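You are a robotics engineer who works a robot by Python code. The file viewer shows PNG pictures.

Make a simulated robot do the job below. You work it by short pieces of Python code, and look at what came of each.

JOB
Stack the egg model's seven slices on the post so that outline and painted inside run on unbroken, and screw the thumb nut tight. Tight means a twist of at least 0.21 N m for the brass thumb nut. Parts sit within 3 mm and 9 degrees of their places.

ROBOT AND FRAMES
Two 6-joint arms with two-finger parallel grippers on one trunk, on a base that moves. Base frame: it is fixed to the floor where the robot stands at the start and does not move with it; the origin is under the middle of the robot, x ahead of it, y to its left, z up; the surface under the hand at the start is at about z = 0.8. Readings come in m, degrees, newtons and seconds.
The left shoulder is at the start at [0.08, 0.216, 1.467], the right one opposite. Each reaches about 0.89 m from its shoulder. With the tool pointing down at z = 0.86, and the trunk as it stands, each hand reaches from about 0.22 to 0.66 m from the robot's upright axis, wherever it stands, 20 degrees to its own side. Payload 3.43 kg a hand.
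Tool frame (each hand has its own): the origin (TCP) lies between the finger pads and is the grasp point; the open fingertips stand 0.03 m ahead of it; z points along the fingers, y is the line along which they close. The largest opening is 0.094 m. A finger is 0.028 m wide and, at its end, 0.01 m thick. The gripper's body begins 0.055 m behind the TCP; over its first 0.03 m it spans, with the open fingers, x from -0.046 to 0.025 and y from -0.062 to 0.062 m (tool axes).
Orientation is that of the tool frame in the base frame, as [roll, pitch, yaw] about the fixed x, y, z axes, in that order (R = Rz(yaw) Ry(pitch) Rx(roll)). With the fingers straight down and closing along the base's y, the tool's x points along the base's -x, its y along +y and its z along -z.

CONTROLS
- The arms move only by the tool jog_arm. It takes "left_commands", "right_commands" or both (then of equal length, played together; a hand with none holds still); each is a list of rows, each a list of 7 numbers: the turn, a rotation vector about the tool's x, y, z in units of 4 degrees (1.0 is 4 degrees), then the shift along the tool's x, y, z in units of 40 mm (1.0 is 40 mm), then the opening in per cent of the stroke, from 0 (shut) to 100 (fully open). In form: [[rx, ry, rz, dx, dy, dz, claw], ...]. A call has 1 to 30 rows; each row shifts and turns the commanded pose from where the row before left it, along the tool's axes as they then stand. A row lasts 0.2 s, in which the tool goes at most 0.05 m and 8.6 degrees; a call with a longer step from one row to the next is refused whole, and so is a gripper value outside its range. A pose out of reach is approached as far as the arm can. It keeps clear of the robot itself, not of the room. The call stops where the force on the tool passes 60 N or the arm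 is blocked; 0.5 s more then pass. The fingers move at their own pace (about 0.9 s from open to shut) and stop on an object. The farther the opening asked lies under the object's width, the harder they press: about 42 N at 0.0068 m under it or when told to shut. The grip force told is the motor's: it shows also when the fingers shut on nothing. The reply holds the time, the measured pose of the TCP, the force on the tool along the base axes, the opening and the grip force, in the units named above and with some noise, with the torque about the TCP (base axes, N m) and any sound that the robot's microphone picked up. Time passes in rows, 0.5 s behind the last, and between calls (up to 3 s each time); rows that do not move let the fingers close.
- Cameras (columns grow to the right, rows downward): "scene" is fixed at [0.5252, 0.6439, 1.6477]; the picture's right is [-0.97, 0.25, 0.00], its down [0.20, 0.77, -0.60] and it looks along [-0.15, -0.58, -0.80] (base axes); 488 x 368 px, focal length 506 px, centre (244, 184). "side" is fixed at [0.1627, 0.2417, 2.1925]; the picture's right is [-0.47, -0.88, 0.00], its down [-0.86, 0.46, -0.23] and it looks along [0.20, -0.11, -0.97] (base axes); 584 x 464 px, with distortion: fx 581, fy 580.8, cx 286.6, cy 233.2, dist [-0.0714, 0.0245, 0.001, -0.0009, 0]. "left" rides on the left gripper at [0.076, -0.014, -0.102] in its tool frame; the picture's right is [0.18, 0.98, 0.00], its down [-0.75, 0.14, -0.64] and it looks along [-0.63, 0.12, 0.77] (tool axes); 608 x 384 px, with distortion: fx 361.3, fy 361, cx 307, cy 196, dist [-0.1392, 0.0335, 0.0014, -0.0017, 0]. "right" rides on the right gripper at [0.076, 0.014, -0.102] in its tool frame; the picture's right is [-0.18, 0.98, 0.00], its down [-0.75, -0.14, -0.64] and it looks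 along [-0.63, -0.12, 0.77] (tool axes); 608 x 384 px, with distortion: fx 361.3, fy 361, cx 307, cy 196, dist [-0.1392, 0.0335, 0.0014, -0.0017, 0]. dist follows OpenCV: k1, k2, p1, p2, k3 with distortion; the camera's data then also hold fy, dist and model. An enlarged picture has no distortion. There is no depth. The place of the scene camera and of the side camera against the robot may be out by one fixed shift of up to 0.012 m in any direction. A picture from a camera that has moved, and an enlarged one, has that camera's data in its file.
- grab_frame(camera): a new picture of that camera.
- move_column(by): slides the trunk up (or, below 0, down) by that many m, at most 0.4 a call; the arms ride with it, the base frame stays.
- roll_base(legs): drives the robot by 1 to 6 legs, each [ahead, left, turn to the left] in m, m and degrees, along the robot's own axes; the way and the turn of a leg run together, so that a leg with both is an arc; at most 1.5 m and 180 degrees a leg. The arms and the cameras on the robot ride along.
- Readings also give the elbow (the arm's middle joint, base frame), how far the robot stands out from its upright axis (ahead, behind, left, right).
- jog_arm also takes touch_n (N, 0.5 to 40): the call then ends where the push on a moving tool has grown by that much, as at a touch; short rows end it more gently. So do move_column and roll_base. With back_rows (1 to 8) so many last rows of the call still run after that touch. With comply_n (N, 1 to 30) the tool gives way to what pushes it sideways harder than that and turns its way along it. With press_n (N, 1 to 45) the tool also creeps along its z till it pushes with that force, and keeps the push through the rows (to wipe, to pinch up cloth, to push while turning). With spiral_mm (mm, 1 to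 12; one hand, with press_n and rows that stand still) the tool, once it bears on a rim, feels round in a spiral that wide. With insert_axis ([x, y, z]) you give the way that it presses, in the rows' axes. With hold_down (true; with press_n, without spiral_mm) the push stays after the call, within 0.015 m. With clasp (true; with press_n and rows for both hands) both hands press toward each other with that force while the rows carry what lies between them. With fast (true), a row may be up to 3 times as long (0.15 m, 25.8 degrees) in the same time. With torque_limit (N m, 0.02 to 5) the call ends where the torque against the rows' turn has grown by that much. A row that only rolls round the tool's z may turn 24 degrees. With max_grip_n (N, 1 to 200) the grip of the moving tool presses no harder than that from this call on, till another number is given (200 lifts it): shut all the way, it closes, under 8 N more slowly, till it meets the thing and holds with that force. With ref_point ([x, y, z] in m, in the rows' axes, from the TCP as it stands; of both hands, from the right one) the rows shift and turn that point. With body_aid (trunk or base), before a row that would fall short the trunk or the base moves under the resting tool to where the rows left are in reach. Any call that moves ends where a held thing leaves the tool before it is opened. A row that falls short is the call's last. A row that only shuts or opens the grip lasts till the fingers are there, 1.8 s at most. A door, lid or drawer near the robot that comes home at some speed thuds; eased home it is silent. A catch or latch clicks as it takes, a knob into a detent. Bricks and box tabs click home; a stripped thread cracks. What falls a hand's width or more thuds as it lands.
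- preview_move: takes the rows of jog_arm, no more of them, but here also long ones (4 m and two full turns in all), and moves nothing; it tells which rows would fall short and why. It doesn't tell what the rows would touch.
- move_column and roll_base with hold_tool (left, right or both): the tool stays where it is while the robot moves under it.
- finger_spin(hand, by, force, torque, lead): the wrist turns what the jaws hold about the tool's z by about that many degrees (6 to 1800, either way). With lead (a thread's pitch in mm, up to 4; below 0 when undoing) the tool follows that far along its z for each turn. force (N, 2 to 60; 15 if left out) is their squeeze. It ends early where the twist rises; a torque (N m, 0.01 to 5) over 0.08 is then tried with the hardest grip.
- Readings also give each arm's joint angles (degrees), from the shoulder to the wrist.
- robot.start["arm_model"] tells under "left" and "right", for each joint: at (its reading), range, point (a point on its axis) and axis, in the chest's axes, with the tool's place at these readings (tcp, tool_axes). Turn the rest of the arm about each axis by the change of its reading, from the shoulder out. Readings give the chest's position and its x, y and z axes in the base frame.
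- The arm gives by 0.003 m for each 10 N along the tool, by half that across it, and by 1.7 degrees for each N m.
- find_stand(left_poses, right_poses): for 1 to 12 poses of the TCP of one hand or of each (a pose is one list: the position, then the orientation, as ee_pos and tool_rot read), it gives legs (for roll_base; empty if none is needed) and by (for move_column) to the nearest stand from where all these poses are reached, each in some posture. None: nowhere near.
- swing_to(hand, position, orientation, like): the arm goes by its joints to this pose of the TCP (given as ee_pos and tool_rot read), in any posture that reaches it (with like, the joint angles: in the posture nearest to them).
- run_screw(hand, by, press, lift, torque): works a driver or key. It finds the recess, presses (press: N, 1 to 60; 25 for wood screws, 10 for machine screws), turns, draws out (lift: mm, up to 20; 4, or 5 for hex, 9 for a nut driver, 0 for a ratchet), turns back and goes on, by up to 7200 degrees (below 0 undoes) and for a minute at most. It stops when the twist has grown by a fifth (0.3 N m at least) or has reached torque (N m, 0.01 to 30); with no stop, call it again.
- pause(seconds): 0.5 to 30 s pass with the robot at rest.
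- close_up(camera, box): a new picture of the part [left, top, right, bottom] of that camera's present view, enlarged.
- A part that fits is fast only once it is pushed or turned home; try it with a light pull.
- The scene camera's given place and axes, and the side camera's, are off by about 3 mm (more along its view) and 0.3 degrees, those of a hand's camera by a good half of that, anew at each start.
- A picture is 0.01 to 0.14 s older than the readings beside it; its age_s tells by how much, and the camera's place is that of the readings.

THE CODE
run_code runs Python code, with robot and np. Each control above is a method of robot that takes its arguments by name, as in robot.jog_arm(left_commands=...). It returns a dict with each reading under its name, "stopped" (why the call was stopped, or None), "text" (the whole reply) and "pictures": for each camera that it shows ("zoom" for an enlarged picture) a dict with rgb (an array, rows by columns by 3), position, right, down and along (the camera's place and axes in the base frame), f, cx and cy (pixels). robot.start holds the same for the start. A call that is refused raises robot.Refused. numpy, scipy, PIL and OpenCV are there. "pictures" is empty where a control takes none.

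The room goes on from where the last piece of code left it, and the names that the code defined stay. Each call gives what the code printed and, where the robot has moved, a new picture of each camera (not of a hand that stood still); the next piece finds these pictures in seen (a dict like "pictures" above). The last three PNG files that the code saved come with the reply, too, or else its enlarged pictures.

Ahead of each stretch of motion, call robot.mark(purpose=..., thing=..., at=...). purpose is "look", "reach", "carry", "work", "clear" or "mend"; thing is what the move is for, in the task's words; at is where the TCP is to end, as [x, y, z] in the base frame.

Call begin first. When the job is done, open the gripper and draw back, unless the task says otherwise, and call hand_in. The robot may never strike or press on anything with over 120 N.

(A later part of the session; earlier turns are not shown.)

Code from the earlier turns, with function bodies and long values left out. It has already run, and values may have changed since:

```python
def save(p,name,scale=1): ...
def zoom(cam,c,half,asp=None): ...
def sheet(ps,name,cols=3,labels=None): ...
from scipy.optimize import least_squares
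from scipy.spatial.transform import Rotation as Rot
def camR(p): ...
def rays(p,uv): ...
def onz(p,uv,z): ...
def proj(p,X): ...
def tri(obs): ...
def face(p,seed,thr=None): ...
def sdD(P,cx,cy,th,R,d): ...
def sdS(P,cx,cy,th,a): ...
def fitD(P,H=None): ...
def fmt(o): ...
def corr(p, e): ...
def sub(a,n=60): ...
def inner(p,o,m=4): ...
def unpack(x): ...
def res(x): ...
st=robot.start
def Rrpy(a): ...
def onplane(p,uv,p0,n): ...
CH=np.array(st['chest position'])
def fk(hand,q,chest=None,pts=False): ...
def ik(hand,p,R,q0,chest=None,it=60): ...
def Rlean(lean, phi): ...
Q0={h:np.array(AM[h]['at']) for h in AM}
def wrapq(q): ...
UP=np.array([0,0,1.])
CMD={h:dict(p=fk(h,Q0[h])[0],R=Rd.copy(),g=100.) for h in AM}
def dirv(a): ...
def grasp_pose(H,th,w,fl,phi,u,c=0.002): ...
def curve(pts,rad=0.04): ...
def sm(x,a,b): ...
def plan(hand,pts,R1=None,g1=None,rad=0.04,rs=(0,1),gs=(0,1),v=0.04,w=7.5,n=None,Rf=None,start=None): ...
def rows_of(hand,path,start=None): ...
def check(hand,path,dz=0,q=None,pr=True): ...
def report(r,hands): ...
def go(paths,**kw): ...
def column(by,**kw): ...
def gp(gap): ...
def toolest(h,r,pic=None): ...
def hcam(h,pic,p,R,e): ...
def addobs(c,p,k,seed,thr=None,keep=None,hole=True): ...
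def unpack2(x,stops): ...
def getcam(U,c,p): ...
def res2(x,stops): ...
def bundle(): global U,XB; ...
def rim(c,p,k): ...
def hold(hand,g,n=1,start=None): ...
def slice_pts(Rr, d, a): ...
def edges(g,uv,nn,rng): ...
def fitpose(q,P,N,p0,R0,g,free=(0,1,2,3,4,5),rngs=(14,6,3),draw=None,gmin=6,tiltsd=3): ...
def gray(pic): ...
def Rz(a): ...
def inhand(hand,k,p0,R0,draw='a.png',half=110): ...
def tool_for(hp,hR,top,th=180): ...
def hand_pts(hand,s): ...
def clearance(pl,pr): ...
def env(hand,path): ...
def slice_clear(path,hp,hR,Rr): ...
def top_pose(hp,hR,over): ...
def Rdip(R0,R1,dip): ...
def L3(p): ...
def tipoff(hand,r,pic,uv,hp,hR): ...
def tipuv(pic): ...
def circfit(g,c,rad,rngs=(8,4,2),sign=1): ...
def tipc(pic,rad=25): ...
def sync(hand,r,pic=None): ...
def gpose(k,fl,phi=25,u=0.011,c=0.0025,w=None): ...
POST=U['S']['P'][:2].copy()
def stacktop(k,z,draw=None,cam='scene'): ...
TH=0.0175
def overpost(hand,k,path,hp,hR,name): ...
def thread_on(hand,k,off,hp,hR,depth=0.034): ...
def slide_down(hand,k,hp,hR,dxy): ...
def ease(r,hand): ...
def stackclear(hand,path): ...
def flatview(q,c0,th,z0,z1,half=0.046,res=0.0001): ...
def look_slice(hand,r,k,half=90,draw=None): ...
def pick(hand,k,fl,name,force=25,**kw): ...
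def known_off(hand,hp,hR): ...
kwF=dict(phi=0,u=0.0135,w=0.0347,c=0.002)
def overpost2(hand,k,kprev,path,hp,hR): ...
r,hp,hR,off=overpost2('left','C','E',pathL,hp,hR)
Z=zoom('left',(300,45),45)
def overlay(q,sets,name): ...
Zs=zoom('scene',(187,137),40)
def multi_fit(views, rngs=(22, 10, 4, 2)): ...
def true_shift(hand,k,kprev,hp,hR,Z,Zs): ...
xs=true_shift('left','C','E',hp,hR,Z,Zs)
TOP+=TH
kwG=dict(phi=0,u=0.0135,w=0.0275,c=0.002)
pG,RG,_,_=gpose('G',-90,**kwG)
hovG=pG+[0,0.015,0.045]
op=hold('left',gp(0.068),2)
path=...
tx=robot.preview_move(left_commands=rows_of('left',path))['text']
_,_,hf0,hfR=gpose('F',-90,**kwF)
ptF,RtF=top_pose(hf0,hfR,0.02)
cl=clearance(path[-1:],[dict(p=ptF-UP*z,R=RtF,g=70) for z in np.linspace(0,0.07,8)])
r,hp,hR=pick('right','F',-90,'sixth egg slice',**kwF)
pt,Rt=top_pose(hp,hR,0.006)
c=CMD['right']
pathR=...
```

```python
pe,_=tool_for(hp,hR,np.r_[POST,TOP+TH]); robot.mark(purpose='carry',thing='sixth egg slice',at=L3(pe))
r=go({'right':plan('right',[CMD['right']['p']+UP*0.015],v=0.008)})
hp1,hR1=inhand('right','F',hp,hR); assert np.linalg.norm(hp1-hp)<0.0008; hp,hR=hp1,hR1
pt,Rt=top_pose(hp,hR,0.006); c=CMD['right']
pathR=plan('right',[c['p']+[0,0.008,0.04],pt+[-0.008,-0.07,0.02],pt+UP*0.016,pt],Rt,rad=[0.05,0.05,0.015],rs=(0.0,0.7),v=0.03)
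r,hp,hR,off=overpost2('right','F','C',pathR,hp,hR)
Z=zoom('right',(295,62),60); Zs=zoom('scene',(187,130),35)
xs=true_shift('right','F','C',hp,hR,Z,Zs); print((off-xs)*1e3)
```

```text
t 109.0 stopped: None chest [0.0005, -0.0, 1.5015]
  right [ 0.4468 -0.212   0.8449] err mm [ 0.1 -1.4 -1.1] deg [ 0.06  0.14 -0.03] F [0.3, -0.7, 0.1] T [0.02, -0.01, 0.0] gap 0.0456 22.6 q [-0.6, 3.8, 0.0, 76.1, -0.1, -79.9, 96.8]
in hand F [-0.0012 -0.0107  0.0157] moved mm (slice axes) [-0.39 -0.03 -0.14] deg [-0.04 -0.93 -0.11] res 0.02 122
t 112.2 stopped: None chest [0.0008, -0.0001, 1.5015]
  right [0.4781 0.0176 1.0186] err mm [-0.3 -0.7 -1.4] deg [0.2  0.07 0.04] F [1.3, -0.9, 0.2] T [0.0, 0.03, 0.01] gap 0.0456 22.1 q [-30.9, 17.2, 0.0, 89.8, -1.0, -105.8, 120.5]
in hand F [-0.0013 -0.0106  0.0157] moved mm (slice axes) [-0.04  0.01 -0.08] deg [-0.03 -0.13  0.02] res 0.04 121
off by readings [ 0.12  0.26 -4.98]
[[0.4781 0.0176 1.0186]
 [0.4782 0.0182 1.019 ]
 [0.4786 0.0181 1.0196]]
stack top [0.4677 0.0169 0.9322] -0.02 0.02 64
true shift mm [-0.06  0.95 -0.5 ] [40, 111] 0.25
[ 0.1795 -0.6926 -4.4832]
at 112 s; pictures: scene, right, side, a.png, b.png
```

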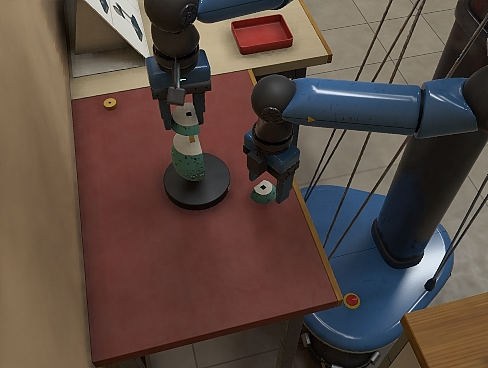

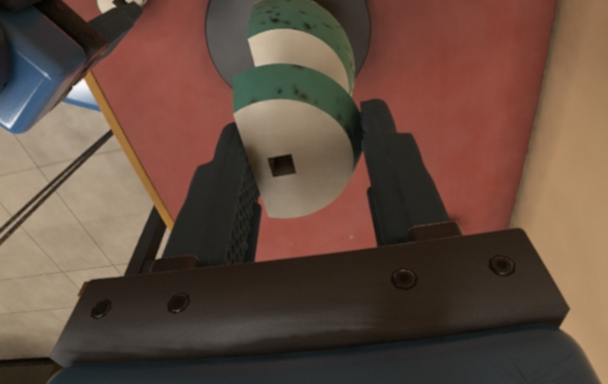

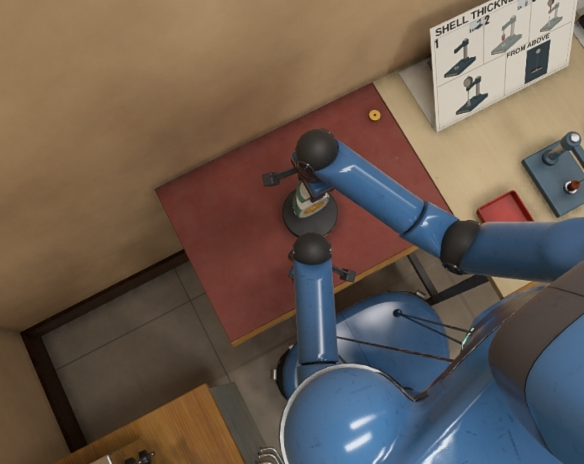

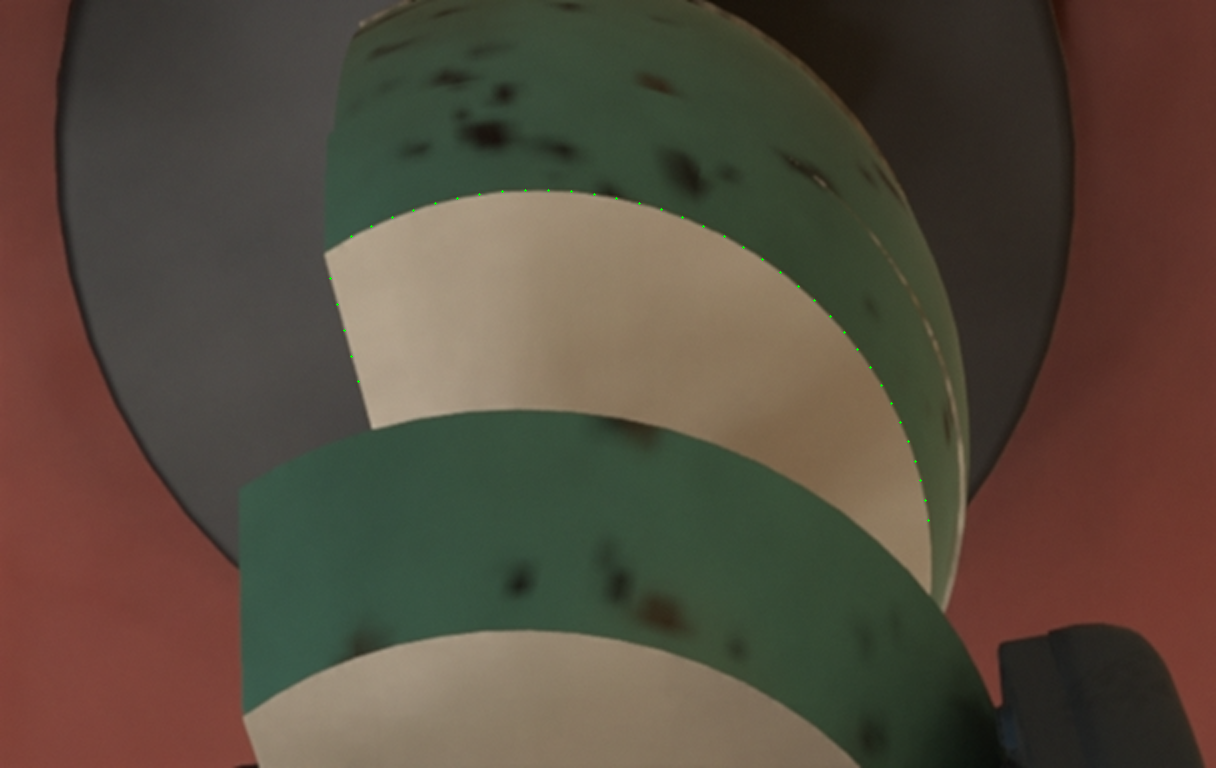

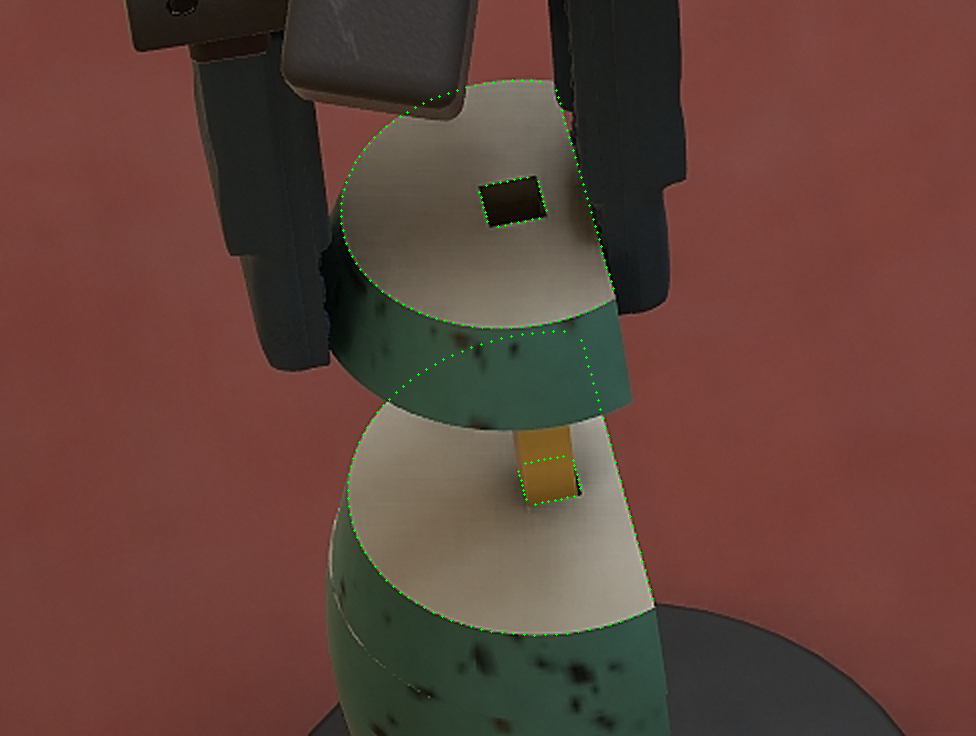

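```python
r,hp,hR,ZH=thread_on('right','F',off-xs,hp,hR,0.032)
if r['stopped'] is None and np.abs(r['right_mean force']).max()<4:
    r=slide_down('right','F',hp,hR,ease(r,'right'))
NUT=U['nut'].copy()
for dz in (-0.04,-0.05,-0.06):
    print(dz,ik('right',np.r_[NUT[:2],0.8305],Rlean(-90,0),Q0['right'],CH+UP*dz),ik('right',np.r_[NUT[:2],0.8305],Rlean(0,0),Q0['right'],CH+UP*dz))
for ln in (-90,-30,0,30): print(ln,ik('right',np.r_[POST,1.02],Rlean(ln,0),Q0['right'],CH+UP*0.035))
```

```text
t 114.7 stopped: None chest [0.0011, 0.0011, 1.5013]
  right [0.4776 0.0153 0.9867] err mm [-0.7 -2.1 -0.4] deg [ 0.23 -0.2   0.16] F [0.3, 2.8, -0.4] T [0.1, -0.01, 0.0] gap 0.0456 22.2 q [-30.8, 16.2, 0.0, 85.7, -1.2, -100.2, 120.4]
mean F [-0.08, 1.95, -0.23]
in hand F [-0.0013 -0.0107  0.0158] moved mm (slice axes) [ 0.01  0.03 -0.06] deg [ 0.09 -0.03  0.03] res 0.04 110
t 116.7 stopped: stopped in row 7 (right hand): the force on the tool changed by as much as was asked; the commanded pose now lies on the row's line, as far along as the tool got chest [-0.0, -0.0004, 1.5006]
  right [0.478  0.0162 0.9661] err mm [-0.4 -1.4  5.2] deg [-0.17  0.1   0.02] F [0.1, -0.3, 1.1] T [0.05, 0.01, 0.01] gap 0.0456 22.2 q [-30.9, 16.0, 0.0, 81.9, -1.3, -96.4, 120.6]
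9 rows
in hand F [-0.0013 -0.0106  0.0158] moved mm (slice axes) [-0.08  0.    0.  ] deg [ 0.   -0.27 -0.01] res 0.03 86
bottom [0.4679 0.0151 0.9317] seat 0.9321999999999998
-0.04 (array([  4.0891,  36.1667,   0.    ,  38.3796,   0.0005, -74.5613,  85.9142]), np.float64(36.37964122368491)) (array([  4.0845,  36.1792,   0.    ,  38.3568,   0.0005, -74.551 ,  -4.0812]), np.float64(36.35680469943791))
-0.05 (array([  4.089 ,  34.9823,   0.    ,  42.4347,   0.0003, -77.432 ,  85.914 ]), np.float64(37.568017388105346)) (array([  4.0844,  34.9935,   0.    ,  42.4147,   0.0003, -77.4232,  -4.0814]), np.float64(37.5768293175087))
-0.06 (array([  4.0889,  34.0619,   0.    ,  45.9536,   0.0002, -80.0305,  85.9138]), np.float64(34.9695431073164)) (array([  4.0843,  34.0721,   0.    ,  45.9355,   0.0002, -80.0226,  -4.0816]), np.float64(34.97737024540584))
-90 (array([ -30.8495,   16.4991,    0.    ,   91.063 ,    0.0094, -107.578 ,  120.8519]), np.float64(7.421971997638693))
-30 (array([ -30.8494,   16.5055,    0.    ,   91.0537,    0.0094, -107.5752,   60.8518]), np.float64(7.424826332226402))
0 (array([ -30.8512,   16.5079,    0.    ,   91.0503,    0.0094, -107.5741,   30.8537]), np.float64(7.425875034421196))
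30 (array([ -30.8538,   16.5088,    0.    ,   91.049 ,    0.0094, -107.5737,    0.8562]), np.float64(7.426273482343703))
at 117 s; pictures: scene, right, side, b.png, a.png
```

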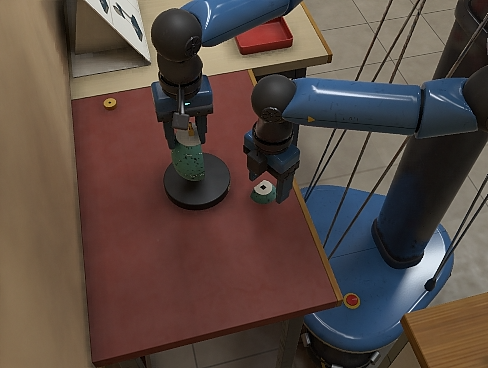

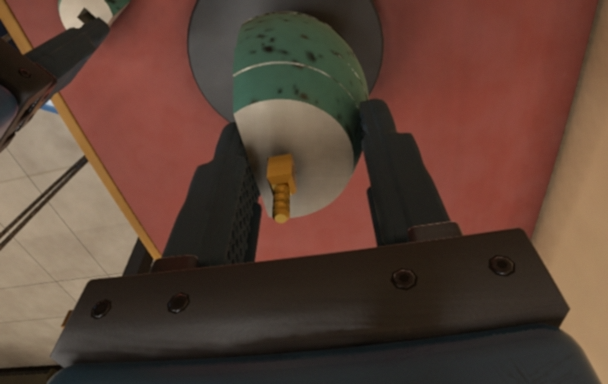

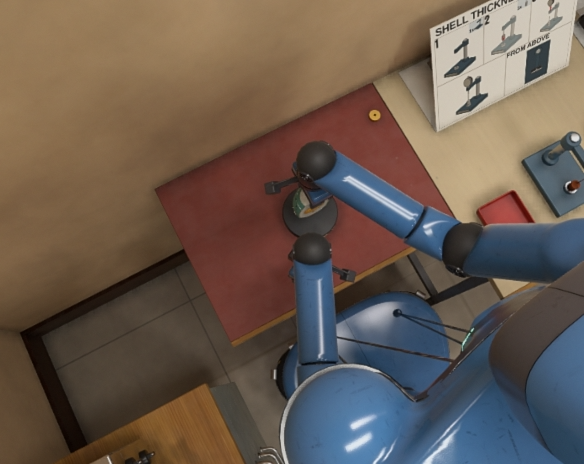

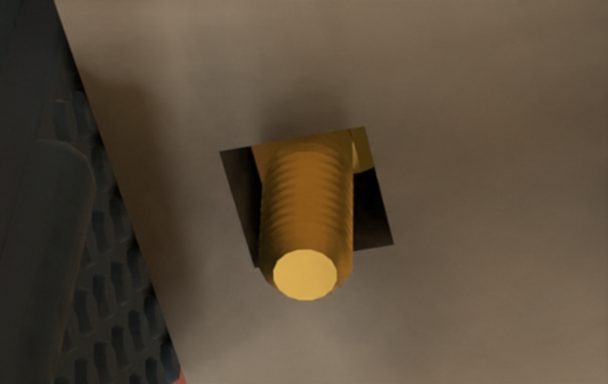

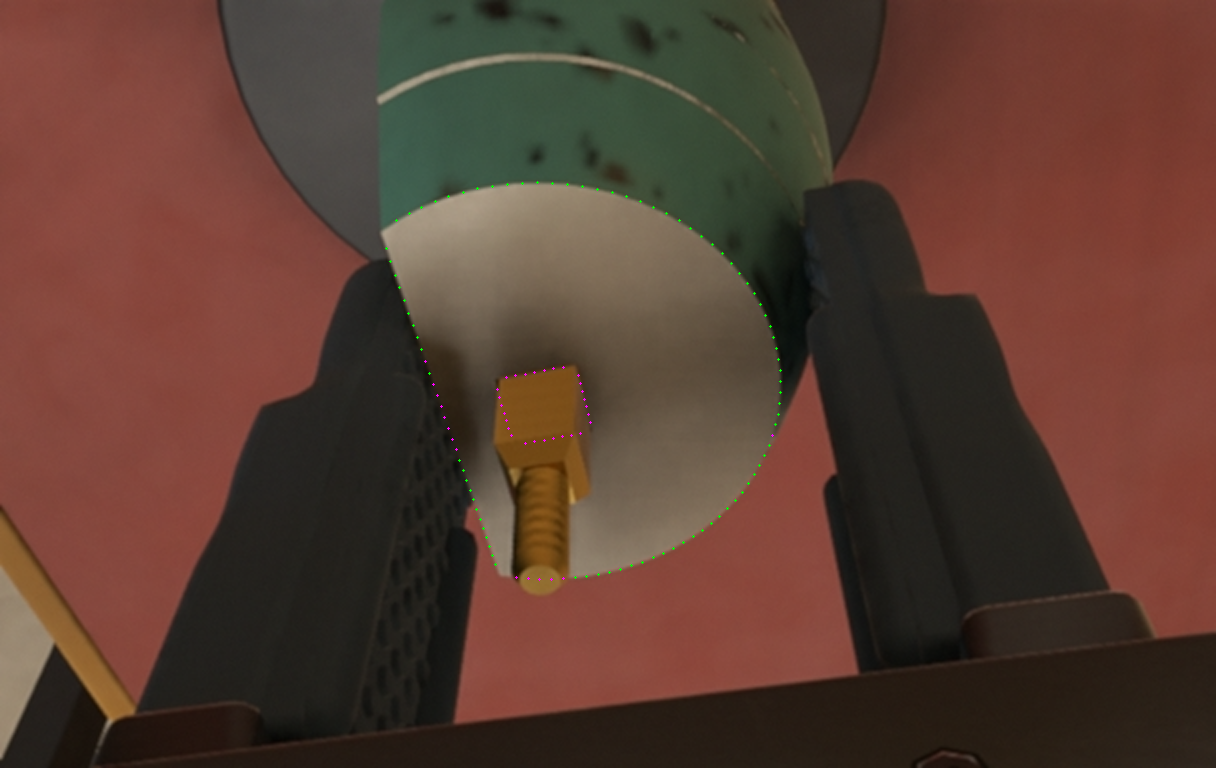

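```python
TOP+=TH
ZTH=zoom('right',(282,198),32); cTH=dict(CMD['right'])
hovN=np.r_[NUT[:2],0.945]
c=CMD['right']; op=hold('right',gp(0.064),2)
path=op+plan('right',[c['p']+[0,-0.07,0.025],hovN],Rlean(0,0),gp(0.052),rad=0.05,rs=(0.2,1),gs=(0.4,0.9),start=op[-1],v=0.04)
check('right',path); env('right',path); env('right',path[6:]); tx=robot.preview_move(right_commands=rows_of('right',path))['text']; print(tx)
print('sign',onz(getcam(U,'scene',st['pictures']['scene']),[(152,65),(105,70)],0.8))
assert tx.startswith('every') and stackclear('right',path)>=2
robot.mark(purpose='clear',thing='sixth egg slice; on toward the thumb nut',at=L3(hovN))
r=go({'right':path}); sync('right',r,robot.grab_frame(camera='right')['pictures']['right'])
stacktop('F',TOP)
look_slice('left',r,'G',half=60,draw='b.png')
kwG=dict(phi=0,u=0.0135,w=0.0278,c=0.001)
r,hp,hR=pick('left','G',-90,'seventh (top) egg slice',force=15,**kwG)
print('fingertip over slice bottom mm',((np.array([0,0,0.0297])-hp)@hR[:,2]+TH)*1e3)
```

```text
right 18 margins [18, 18, 17, 15, 14, 14, 15, 16, 17, 18, 19, 20, 21, 22, 24, 27, 29, 30] q [  4.  33.   0.  52.   0. -85.  -4.]
right post clearance 0.0066 max x 0.676
right post clearance 0.0914 max x 0.676
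every row is in reach
sign [[ 0.5051 -0.3696  0.8   ]
 [ 0.6198 -0.3806  0.8   ]]
finger-stack mm [0, 0, 0, 6, 18, 44, 66, 83, 96, 109, 121, 133, 146, 161, 179, 199, 216, 226]
Traceback (most recent call last):
  File "code44", line 9, in <module>
    assert tx.startswith('every') and stackclear('right',path)>=2
           ^^^^^^^^^^^^^^^^^^^^^^^^^^^^^^^^^^^^^^^^^^^^^^^^^^^^^^
AssertionError
at 117 s; pictures: scene, side, 224_zoom.png
```

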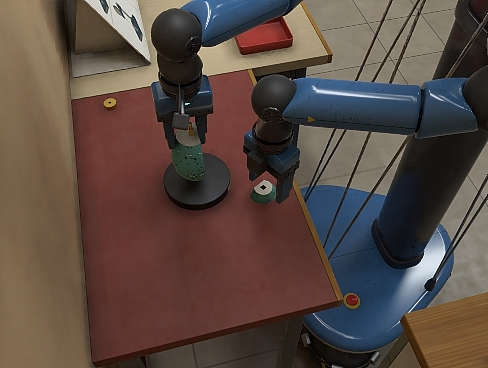

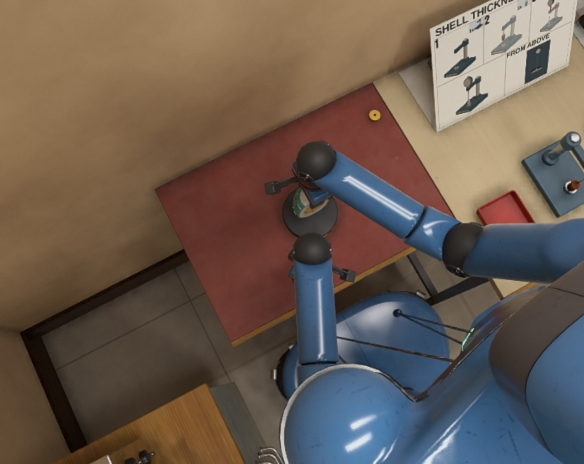

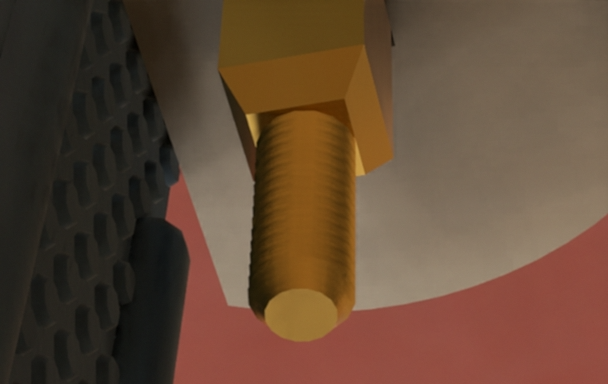

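```python
ZL=0.8447+TH*np.arange(8); RL=[.0276,.0379,.0424,.043,.0403,.0353,.0283,.0183]
def stackclear(hand,path):
    out=[]
    for s in path:
        g=s['g']/100*0.047; P=np.array([[x,sg*(g+y),z] for x in(-.014,0,.014) for sg in(1,-1) for y in(0,.013) for z in(.03,.015,0,-.02)])@s['R'].T+s['p']
        out.append(round(np.maximum(sdD(P,POST[0],POST[1],np.pi,np.interp(P[:,2],ZL,RL),0.012),P[:,2]-TOP).min()*1e3))
    print('finger-stack mm',out); return min(out)
print(TOP); assert stackclear('right',path)>=5
robot.mark(purpose='clear',thing='sixth egg slice; on toward the thumb nut',at=L3(hovN))
r=go({'right':path}); sync('right',r,robot.grab_frame(camera='right')['pictures']['right'])
stacktop('F',TOP)
look_slice('left',r,'G',half=60,draw='b.png')
kwG=dict(phi=0,u=0.0135,w=0.0278,c=0.001)
r,hp,hR=pick('left','G',-90,'seventh (top) egg slice',force=15,**kwG)
print('fingertip over slice bottom mm',((np.array([0,0,0.0297])-hp)@hR[:,2]+TH)*1e3)
```

```text
0.9496999999999998
finger-stack mm [9, 9, 9, 9, 35, 60, 81, 97, 109, 121, 131, 142, 154, 168, 184, 203, 219, 228]
t 121.3 stopped: None chest [-0.0, -0.0004, 1.5006]
  right [ 0.6165 -0.2535  0.9435] err mm [-2.  -0.  -1.5] deg [ 0.4  0.3 -0.1] F [-0.4, -0.9, 1.0] T [-0.01, 0.02, 0.01] gap 0.0516 0.0 q [4.2, 32.6, 0.0, 52.1, 0.2, -85.1, -4.1]
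stack top F [0.4679 0.017  0.95  ] yaw 0.05 0.2366719731956242 98
seen G off mm [ 1.07  0.19 -0.55] yaw 0.08 0.25 128
left 10 margins [29, 30, 32, 33, 35, 36, 37, 37, 37, 37] q [-28.  -7.   0.  85.   0. -78.  57.]
t 125.5 stopped: None chest [-0.0, -0.0005, 1.5006]
  left [0.3406 0.0789 0.831 ] err mm [ 0.6 -0.   1.6] deg [-0.1   0.18 -0.22] F [-0.3, 0.6, 0.7] T [0.03, 0.0, 0.01] gap 0.0389 12.5 q [-27.7, -7.3, 0.0, 85.5, 0.1, -78.3, 56.5]
[0.33, -0.08, 1.34]
in hand G [-0.0007 -0.0072  0.0149] moved mm (slice axes) [-0.69  0.74 -1.42] deg [ 0.32 -1.11  1.73] res 0.16 116
fingertip over slice bottom mm 2.8658679526142143
at 125 s; pictures: scene, right, left, side, b.png, a.png
```

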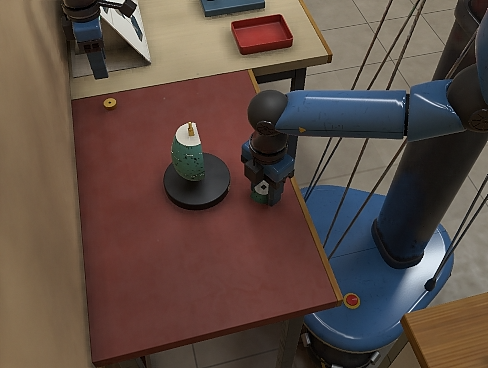

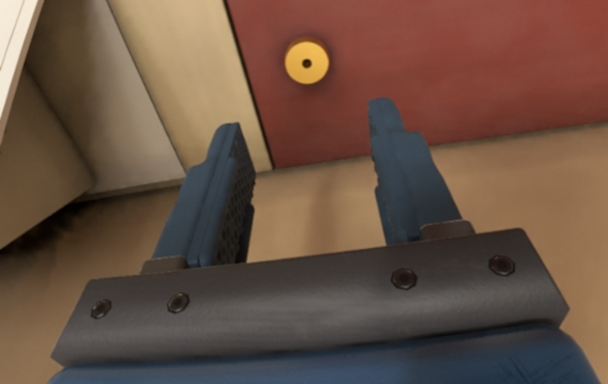

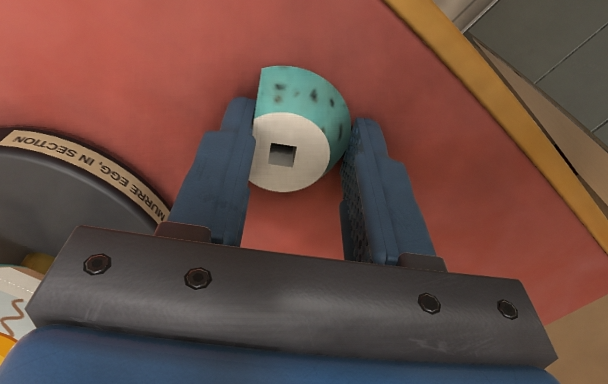

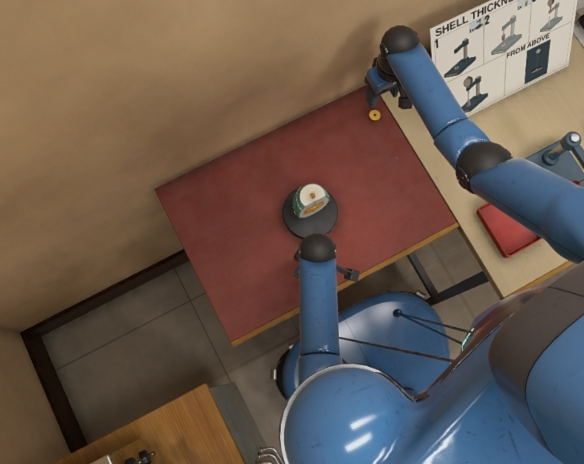

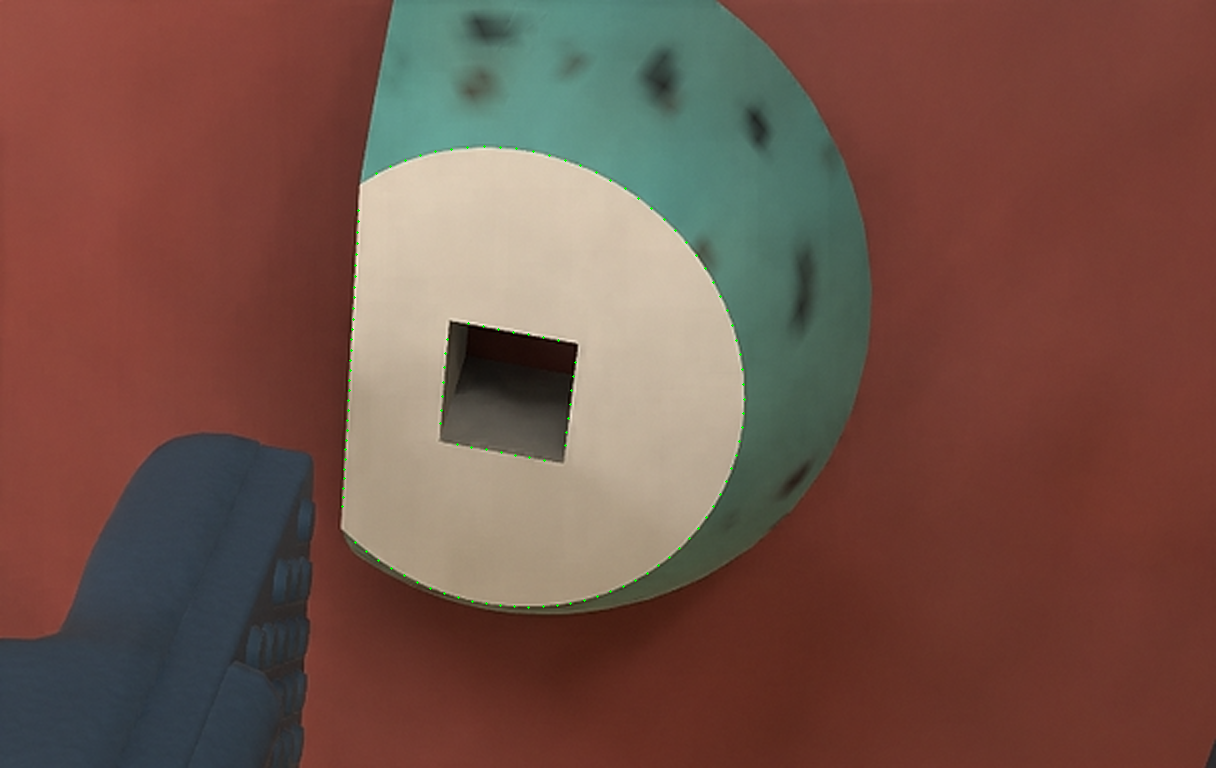

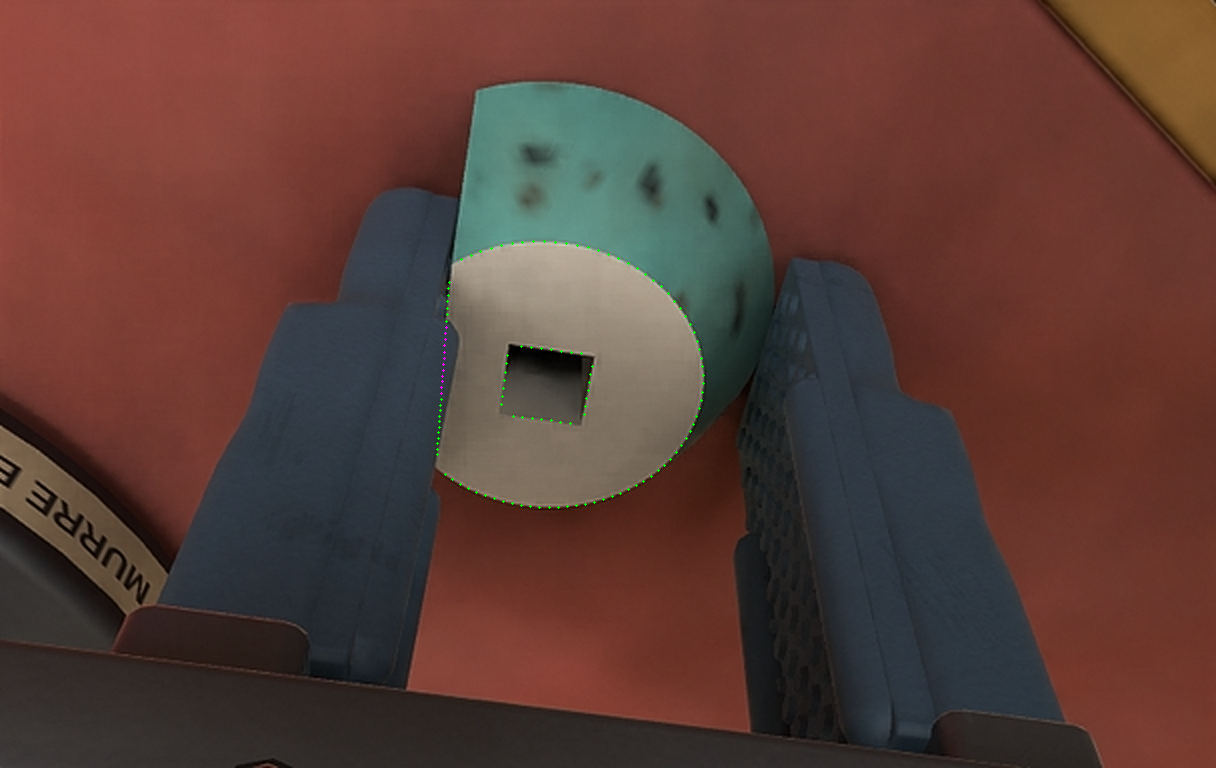

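```python
def inhand(hand,k,p0,R0,draw='a.png',half=110):
    if k=='G': half=55
    full=hcam(hand,st['pictures'][hand],np.zeros(3),np.eye(3),U['E'][hand]); c=proj(full,p0-R0[:,0]*0.008)[0]
    pic=zoom(hand,c,half); q=hcam(hand,pic,np.zeros(3),np.eye(3),U['E'][hand])
    P,N=slice_pts(U['S'][k][3],U['d'],U['a'])
    if k=='G': m=np.r_[0:70,100:128]; P=P[m]; N=N[m]
    p,R,e,n=fitpose(q,P,N,p0,R0,gray(pic),draw=draw,rngs=(20,10,5,3))
    print('in hand',k,p,'moved mm (slice axes)',np.round(R0.T@(p-p0)*1e3,2),'deg',np.round(np.degrees(Rot.from_matrix(R0.T@R).as_rotvec()),2),'res',round(e,2),n)
    return p,R
_,_,hg0,hgR=gpose('G',-90,**kwG); hp,hR=inhand('left','G',hg0,hgR,draw='b.png')
pe,_=tool_for(hp,hR,np.r_[POST,TOP+TH]); robot.mark(purpose='carry',thing='seventh (top) egg slice',at=L3(pe))
r=go({'left':plan('left',[CMD['left']['p']+UP*0.010],v=0.005)})
hp1,hR1=inhand('left','G',hp,hR)
```

```text
in hand G [-0.0004 -0.0073  0.0144] moved mm (slice axes) [-0.58  0.41 -0.88] deg [-0.24 -1.23  0.22] res 0.02 98
t 126.8 stopped: None chest [0.0002, -0.0004, 1.5006]
  left [0.3413 0.0783 0.8402] err mm [ 1.1 -0.2 -0.5] deg [-0.   -0.03 -0.06] F [-0.5, 0.3, -0.8] T [-0.01, 0.01, 0.0] gap 0.0366 12.2 q [-27.6, -7.6, 0.0, 87.5, 0.2, -80.0, 56.5]
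in hand G [-0.0004 -0.0041  0.0164] moved mm (slice axes) [-3.3   0.03 -1.95] deg [-0.01 -7.43 -0.23] res 0.02 98
at 127 s; pictures: scene, left, side, b.png, a.png
```

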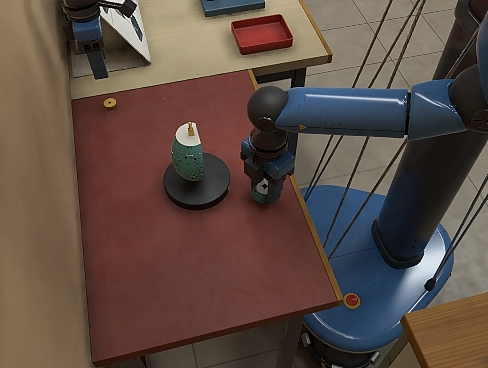

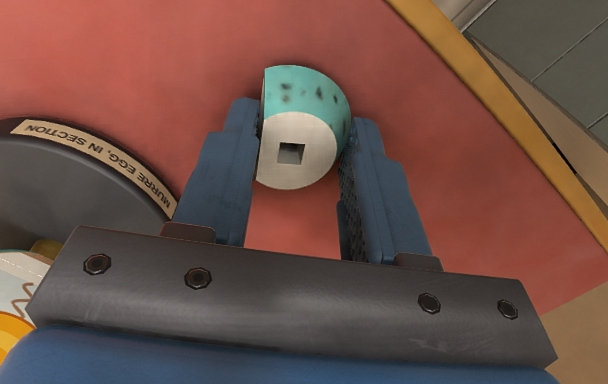

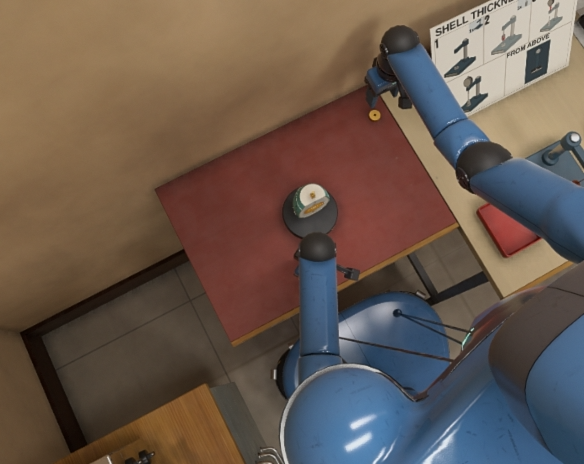

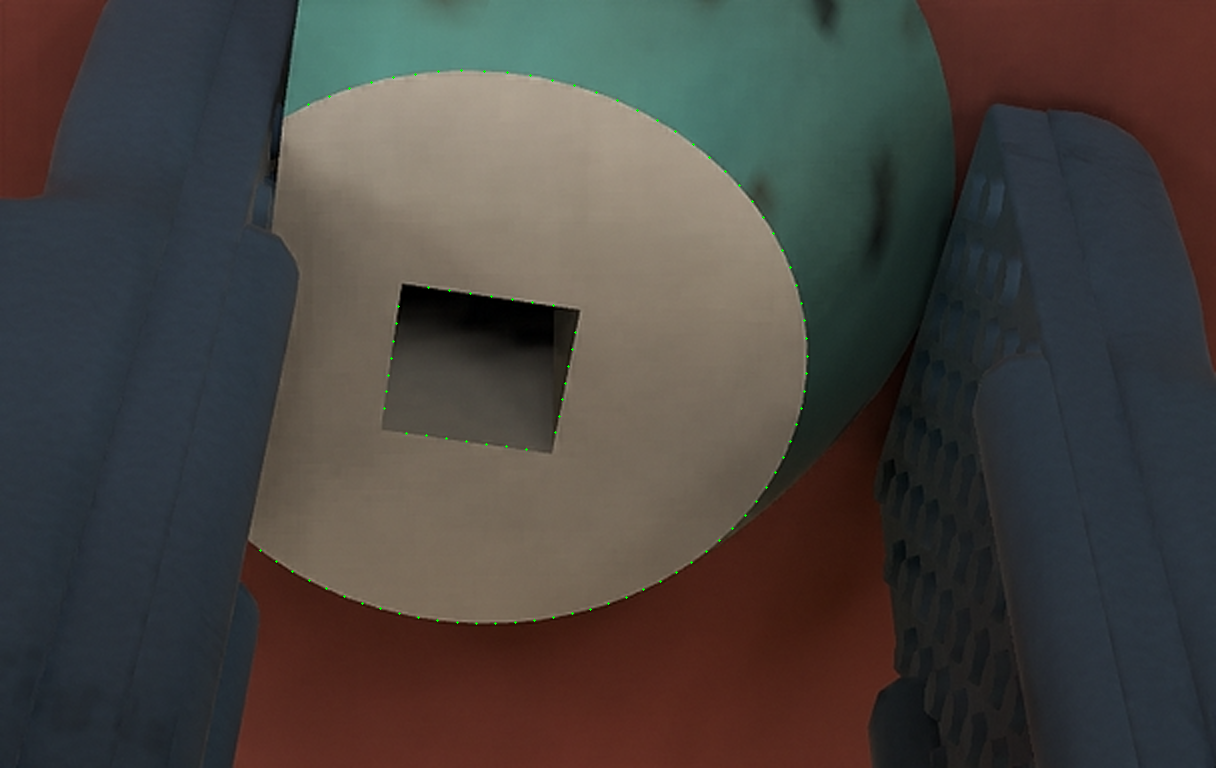

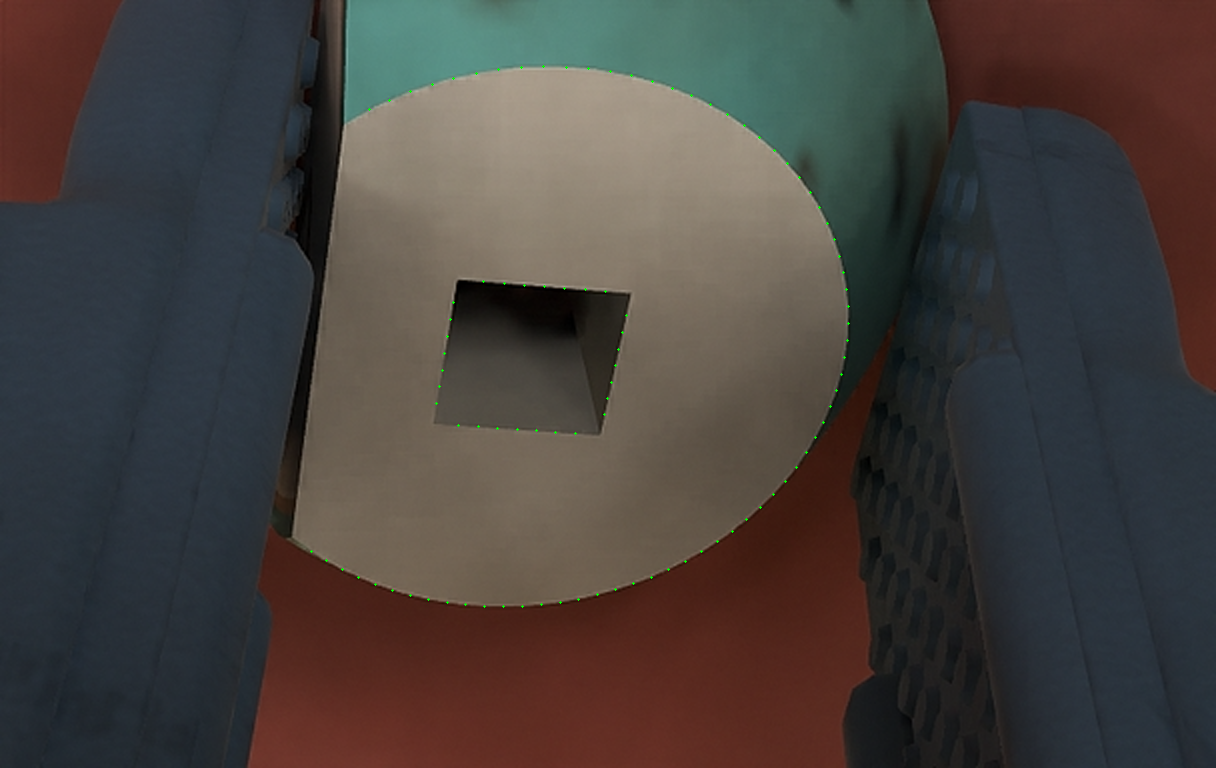

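```python
hp2,hR2=inhand('left','G',hp1,hR1,draw=None)
r=robot.pause(seconds=1.0); report(r,['left']); print(r.get('left_mean force'))
hp3,hR3=inhand('left','G',hp2,hR2)
sync('left',r,robot.grab_frame(camera='left')['pictures']['left']); c=CMD['left']
print('round rim over table mm',((c['p']+c['R']@(hp3+hR3@[-0.0283,0,-TH]))[2]-(U['zt']-TH))*1e3)
```

```text
in hand G [-0.0004 -0.0041  0.0164] moved mm (slice axes) [ 0.   -0.01  0.01] deg [-0.01 -0.03 -0.12] res 0.02 98
t 127.8 stopped: None chest [0.0001, -0.0004, 1.5006]
  left [0.3412 0.0784 0.84  ] err mm [ 1.  -0.1 -0.7] deg [ 0.08  0.01 -0.06] F [-1.2, -1.3, 0.6] T [0.01, -0.01, 0.02] gap 0.0366 11.8 q [-27.6, -7.6, 0.0, 87.5, 0.2, -80.0, 56.5]
[-0.13, -0.09, -0.1]
in hand G [-0.0004 -0.0041  0.0164] moved mm (slice axes) [ 0.  0. -0.] deg [-0.    0.01 -0.02] res 0.02 98
round rim over table mm 3.0911117941448962
at 128 s; pictures: scene, side, a.png
```

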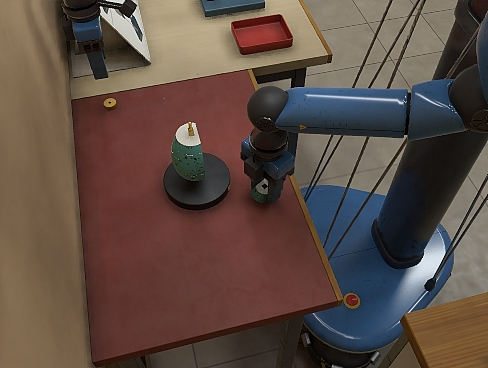

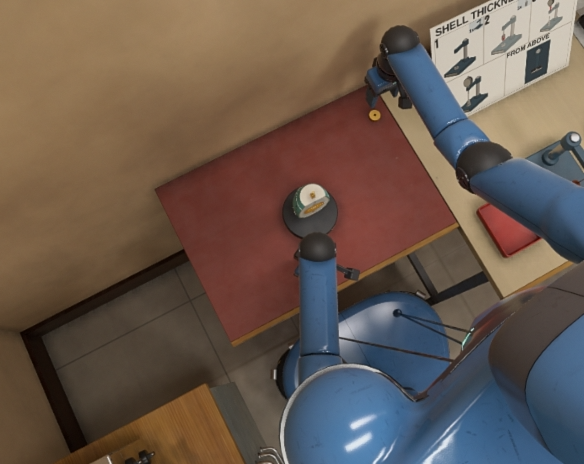

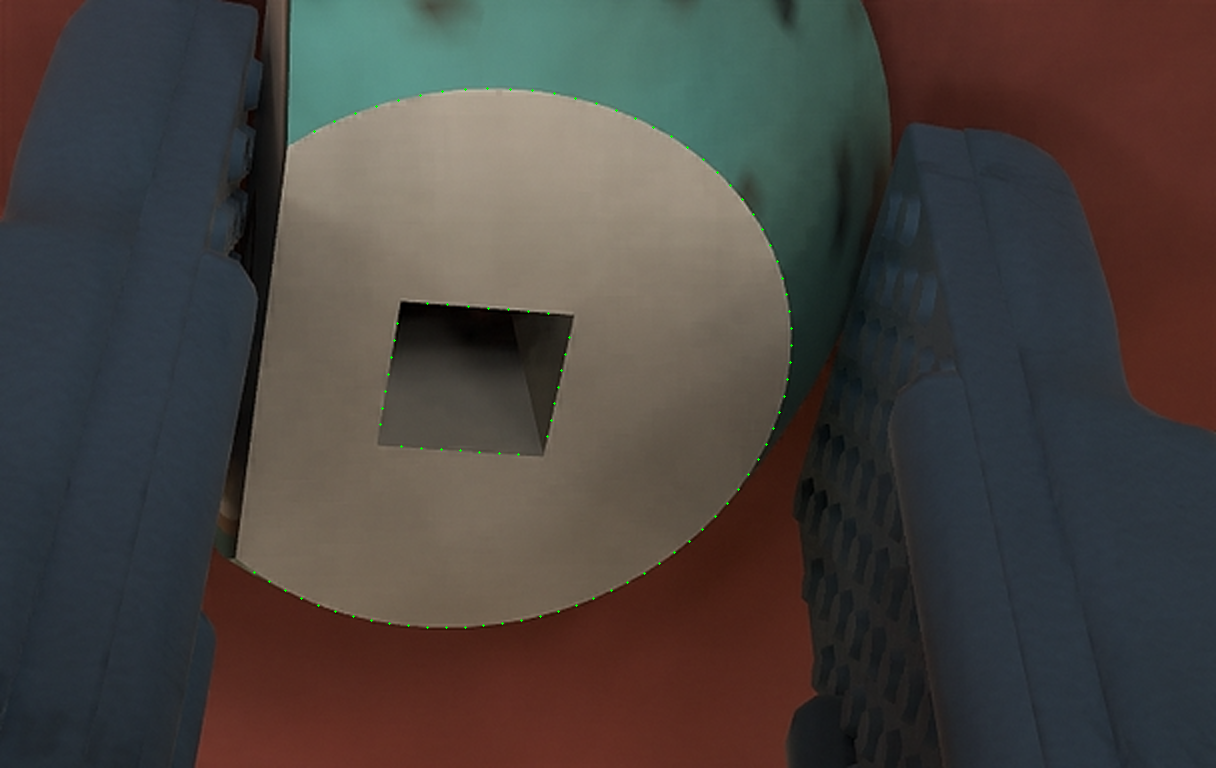

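```python
hp,hR=hp3,hR3
r=go({'left':plan('left',[CMD['left']['p']+UP*0.012],v=0.008)})
hp1,hR1=inhand('left','G',hp,hR); assert np.linalg.norm(hp1-hp)<0.0003; hp,hR=hp1,hR1
pt,Rt=top_pose(hp,hR,0.006); c=CMD['left']
pathL=plan('left',[c['p']+[0.005,0.0,0.06],pt+[-0.075,0.04,0.02],pt+UP*0.016,pt],Rt,rad=[0.05,0.05,0.015],rs=(0.0,0.9),v=0.018,w=6.5)
check('left',pathL); env('left',pathL[:-3]); slice_clear(pathL,hp,hR,0.029); sc_=stackclear('left',[dict(s,g=40) for s in pathL]); tx=robot.preview_move(left_commands=rows_of('left',pathL))['text']; print(tx)
assert tx.startswith('every') and sc_>20
r,hp,hR,off=overpost2('left','G','F',pathL,hp,hR)
Z=zoom('left',(305,70),55); Zs=zoom('scene',(188,126),31)
xs=true_shift('left','G','F',hp,hR,Z,Zs); print((off-xs)*1e3)
```

```text
t 128.7 stopped: None chest [0.0001, -0.0004, 1.5006]
  left [0.3401 0.0789 0.8518] err mm [-0.9  0.6  0.4] deg [ 0.04 -0.01 -0.04] F [-0.7, 0.3, -0.1] T [0.04, -0.02, -0.04] gap 0.0366 12.6 q [-27.6, -8.2, 0.0, 90.2, 0.2, -82.1, 56.5]
in hand G [-0.0004 -0.0041  0.0164] moved mm (slice axes) [-0.01  0.01 -0.02] deg [ 0.01 -0.04 -0.06] res 0.05 98
left 23 margins [32, 30, 27, 24, 22, 20, 19, 17, 16, 14, 13, 12, 10, 9, 8, 7, 7, 7, 7, 9, 10, 12, 13] q [ -29.   10.    0.  100.   -4. -102.  -62.]
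left post clearance 0.0245 max x 0.504
slice rim-to-post, height over tip (mm) [(108, -157), (108, -146), (106, -130), (104, -115), (101, -102), (98, -90), (95, -79), (91, -68), (88, -57), (84, -47), (80, -37), (76, -26), (72, -16), (67, -6), (60, 4), (51, 12), (40, 19), (27, 23), (12, 24), (-5, 23), (-22, 21), (-29, 12), (-29, 6)]
finger-stack mm [88, 88, 89, 89, 89, 88, 83, 77, 72, 69, 67, 66, 63, 55, 45, 50, 57, 56, 55, 54, 51, 42, 37]
every row is in reach
t 133.7 stopped: None chest [-0.0001, -0.0003, 1.5006]
  left [0.4688 0.0184 1.0215] err mm [-0.9  0.9  0.6] deg [ 0.04 -0.37  0.43] F [1.0, -0.5, -0.1] T [0.01, 0.0, 0.0] gap 0.0366 12.3 q [-28.8, 9.5, 0.0, 100.7, -4.4, -102.1, -61.9]
in hand G [-0.0004 -0.0041  0.0164] moved mm (slice axes) [-0.    0.03 -0.01] deg [ 0.02 -0.05  0.22] res 0.04 97
off by readings [ 0.08 -1.37 -6.6 ]
[[0.4688 0.0184 1.0215]
 [0.4689 0.0188 1.0221]
 [0.4704 0.0193 1.021 ]]
stack top [0.4679 0.0167 0.9497] 0.25 0.01 61
true shift mm [-0.64  1.98 -0.02] [26, 116] 0.23
[ 0.7167 -3.3524 -6.5823]
at 134 s; pictures: scene, left, side, a.png, b.png
```

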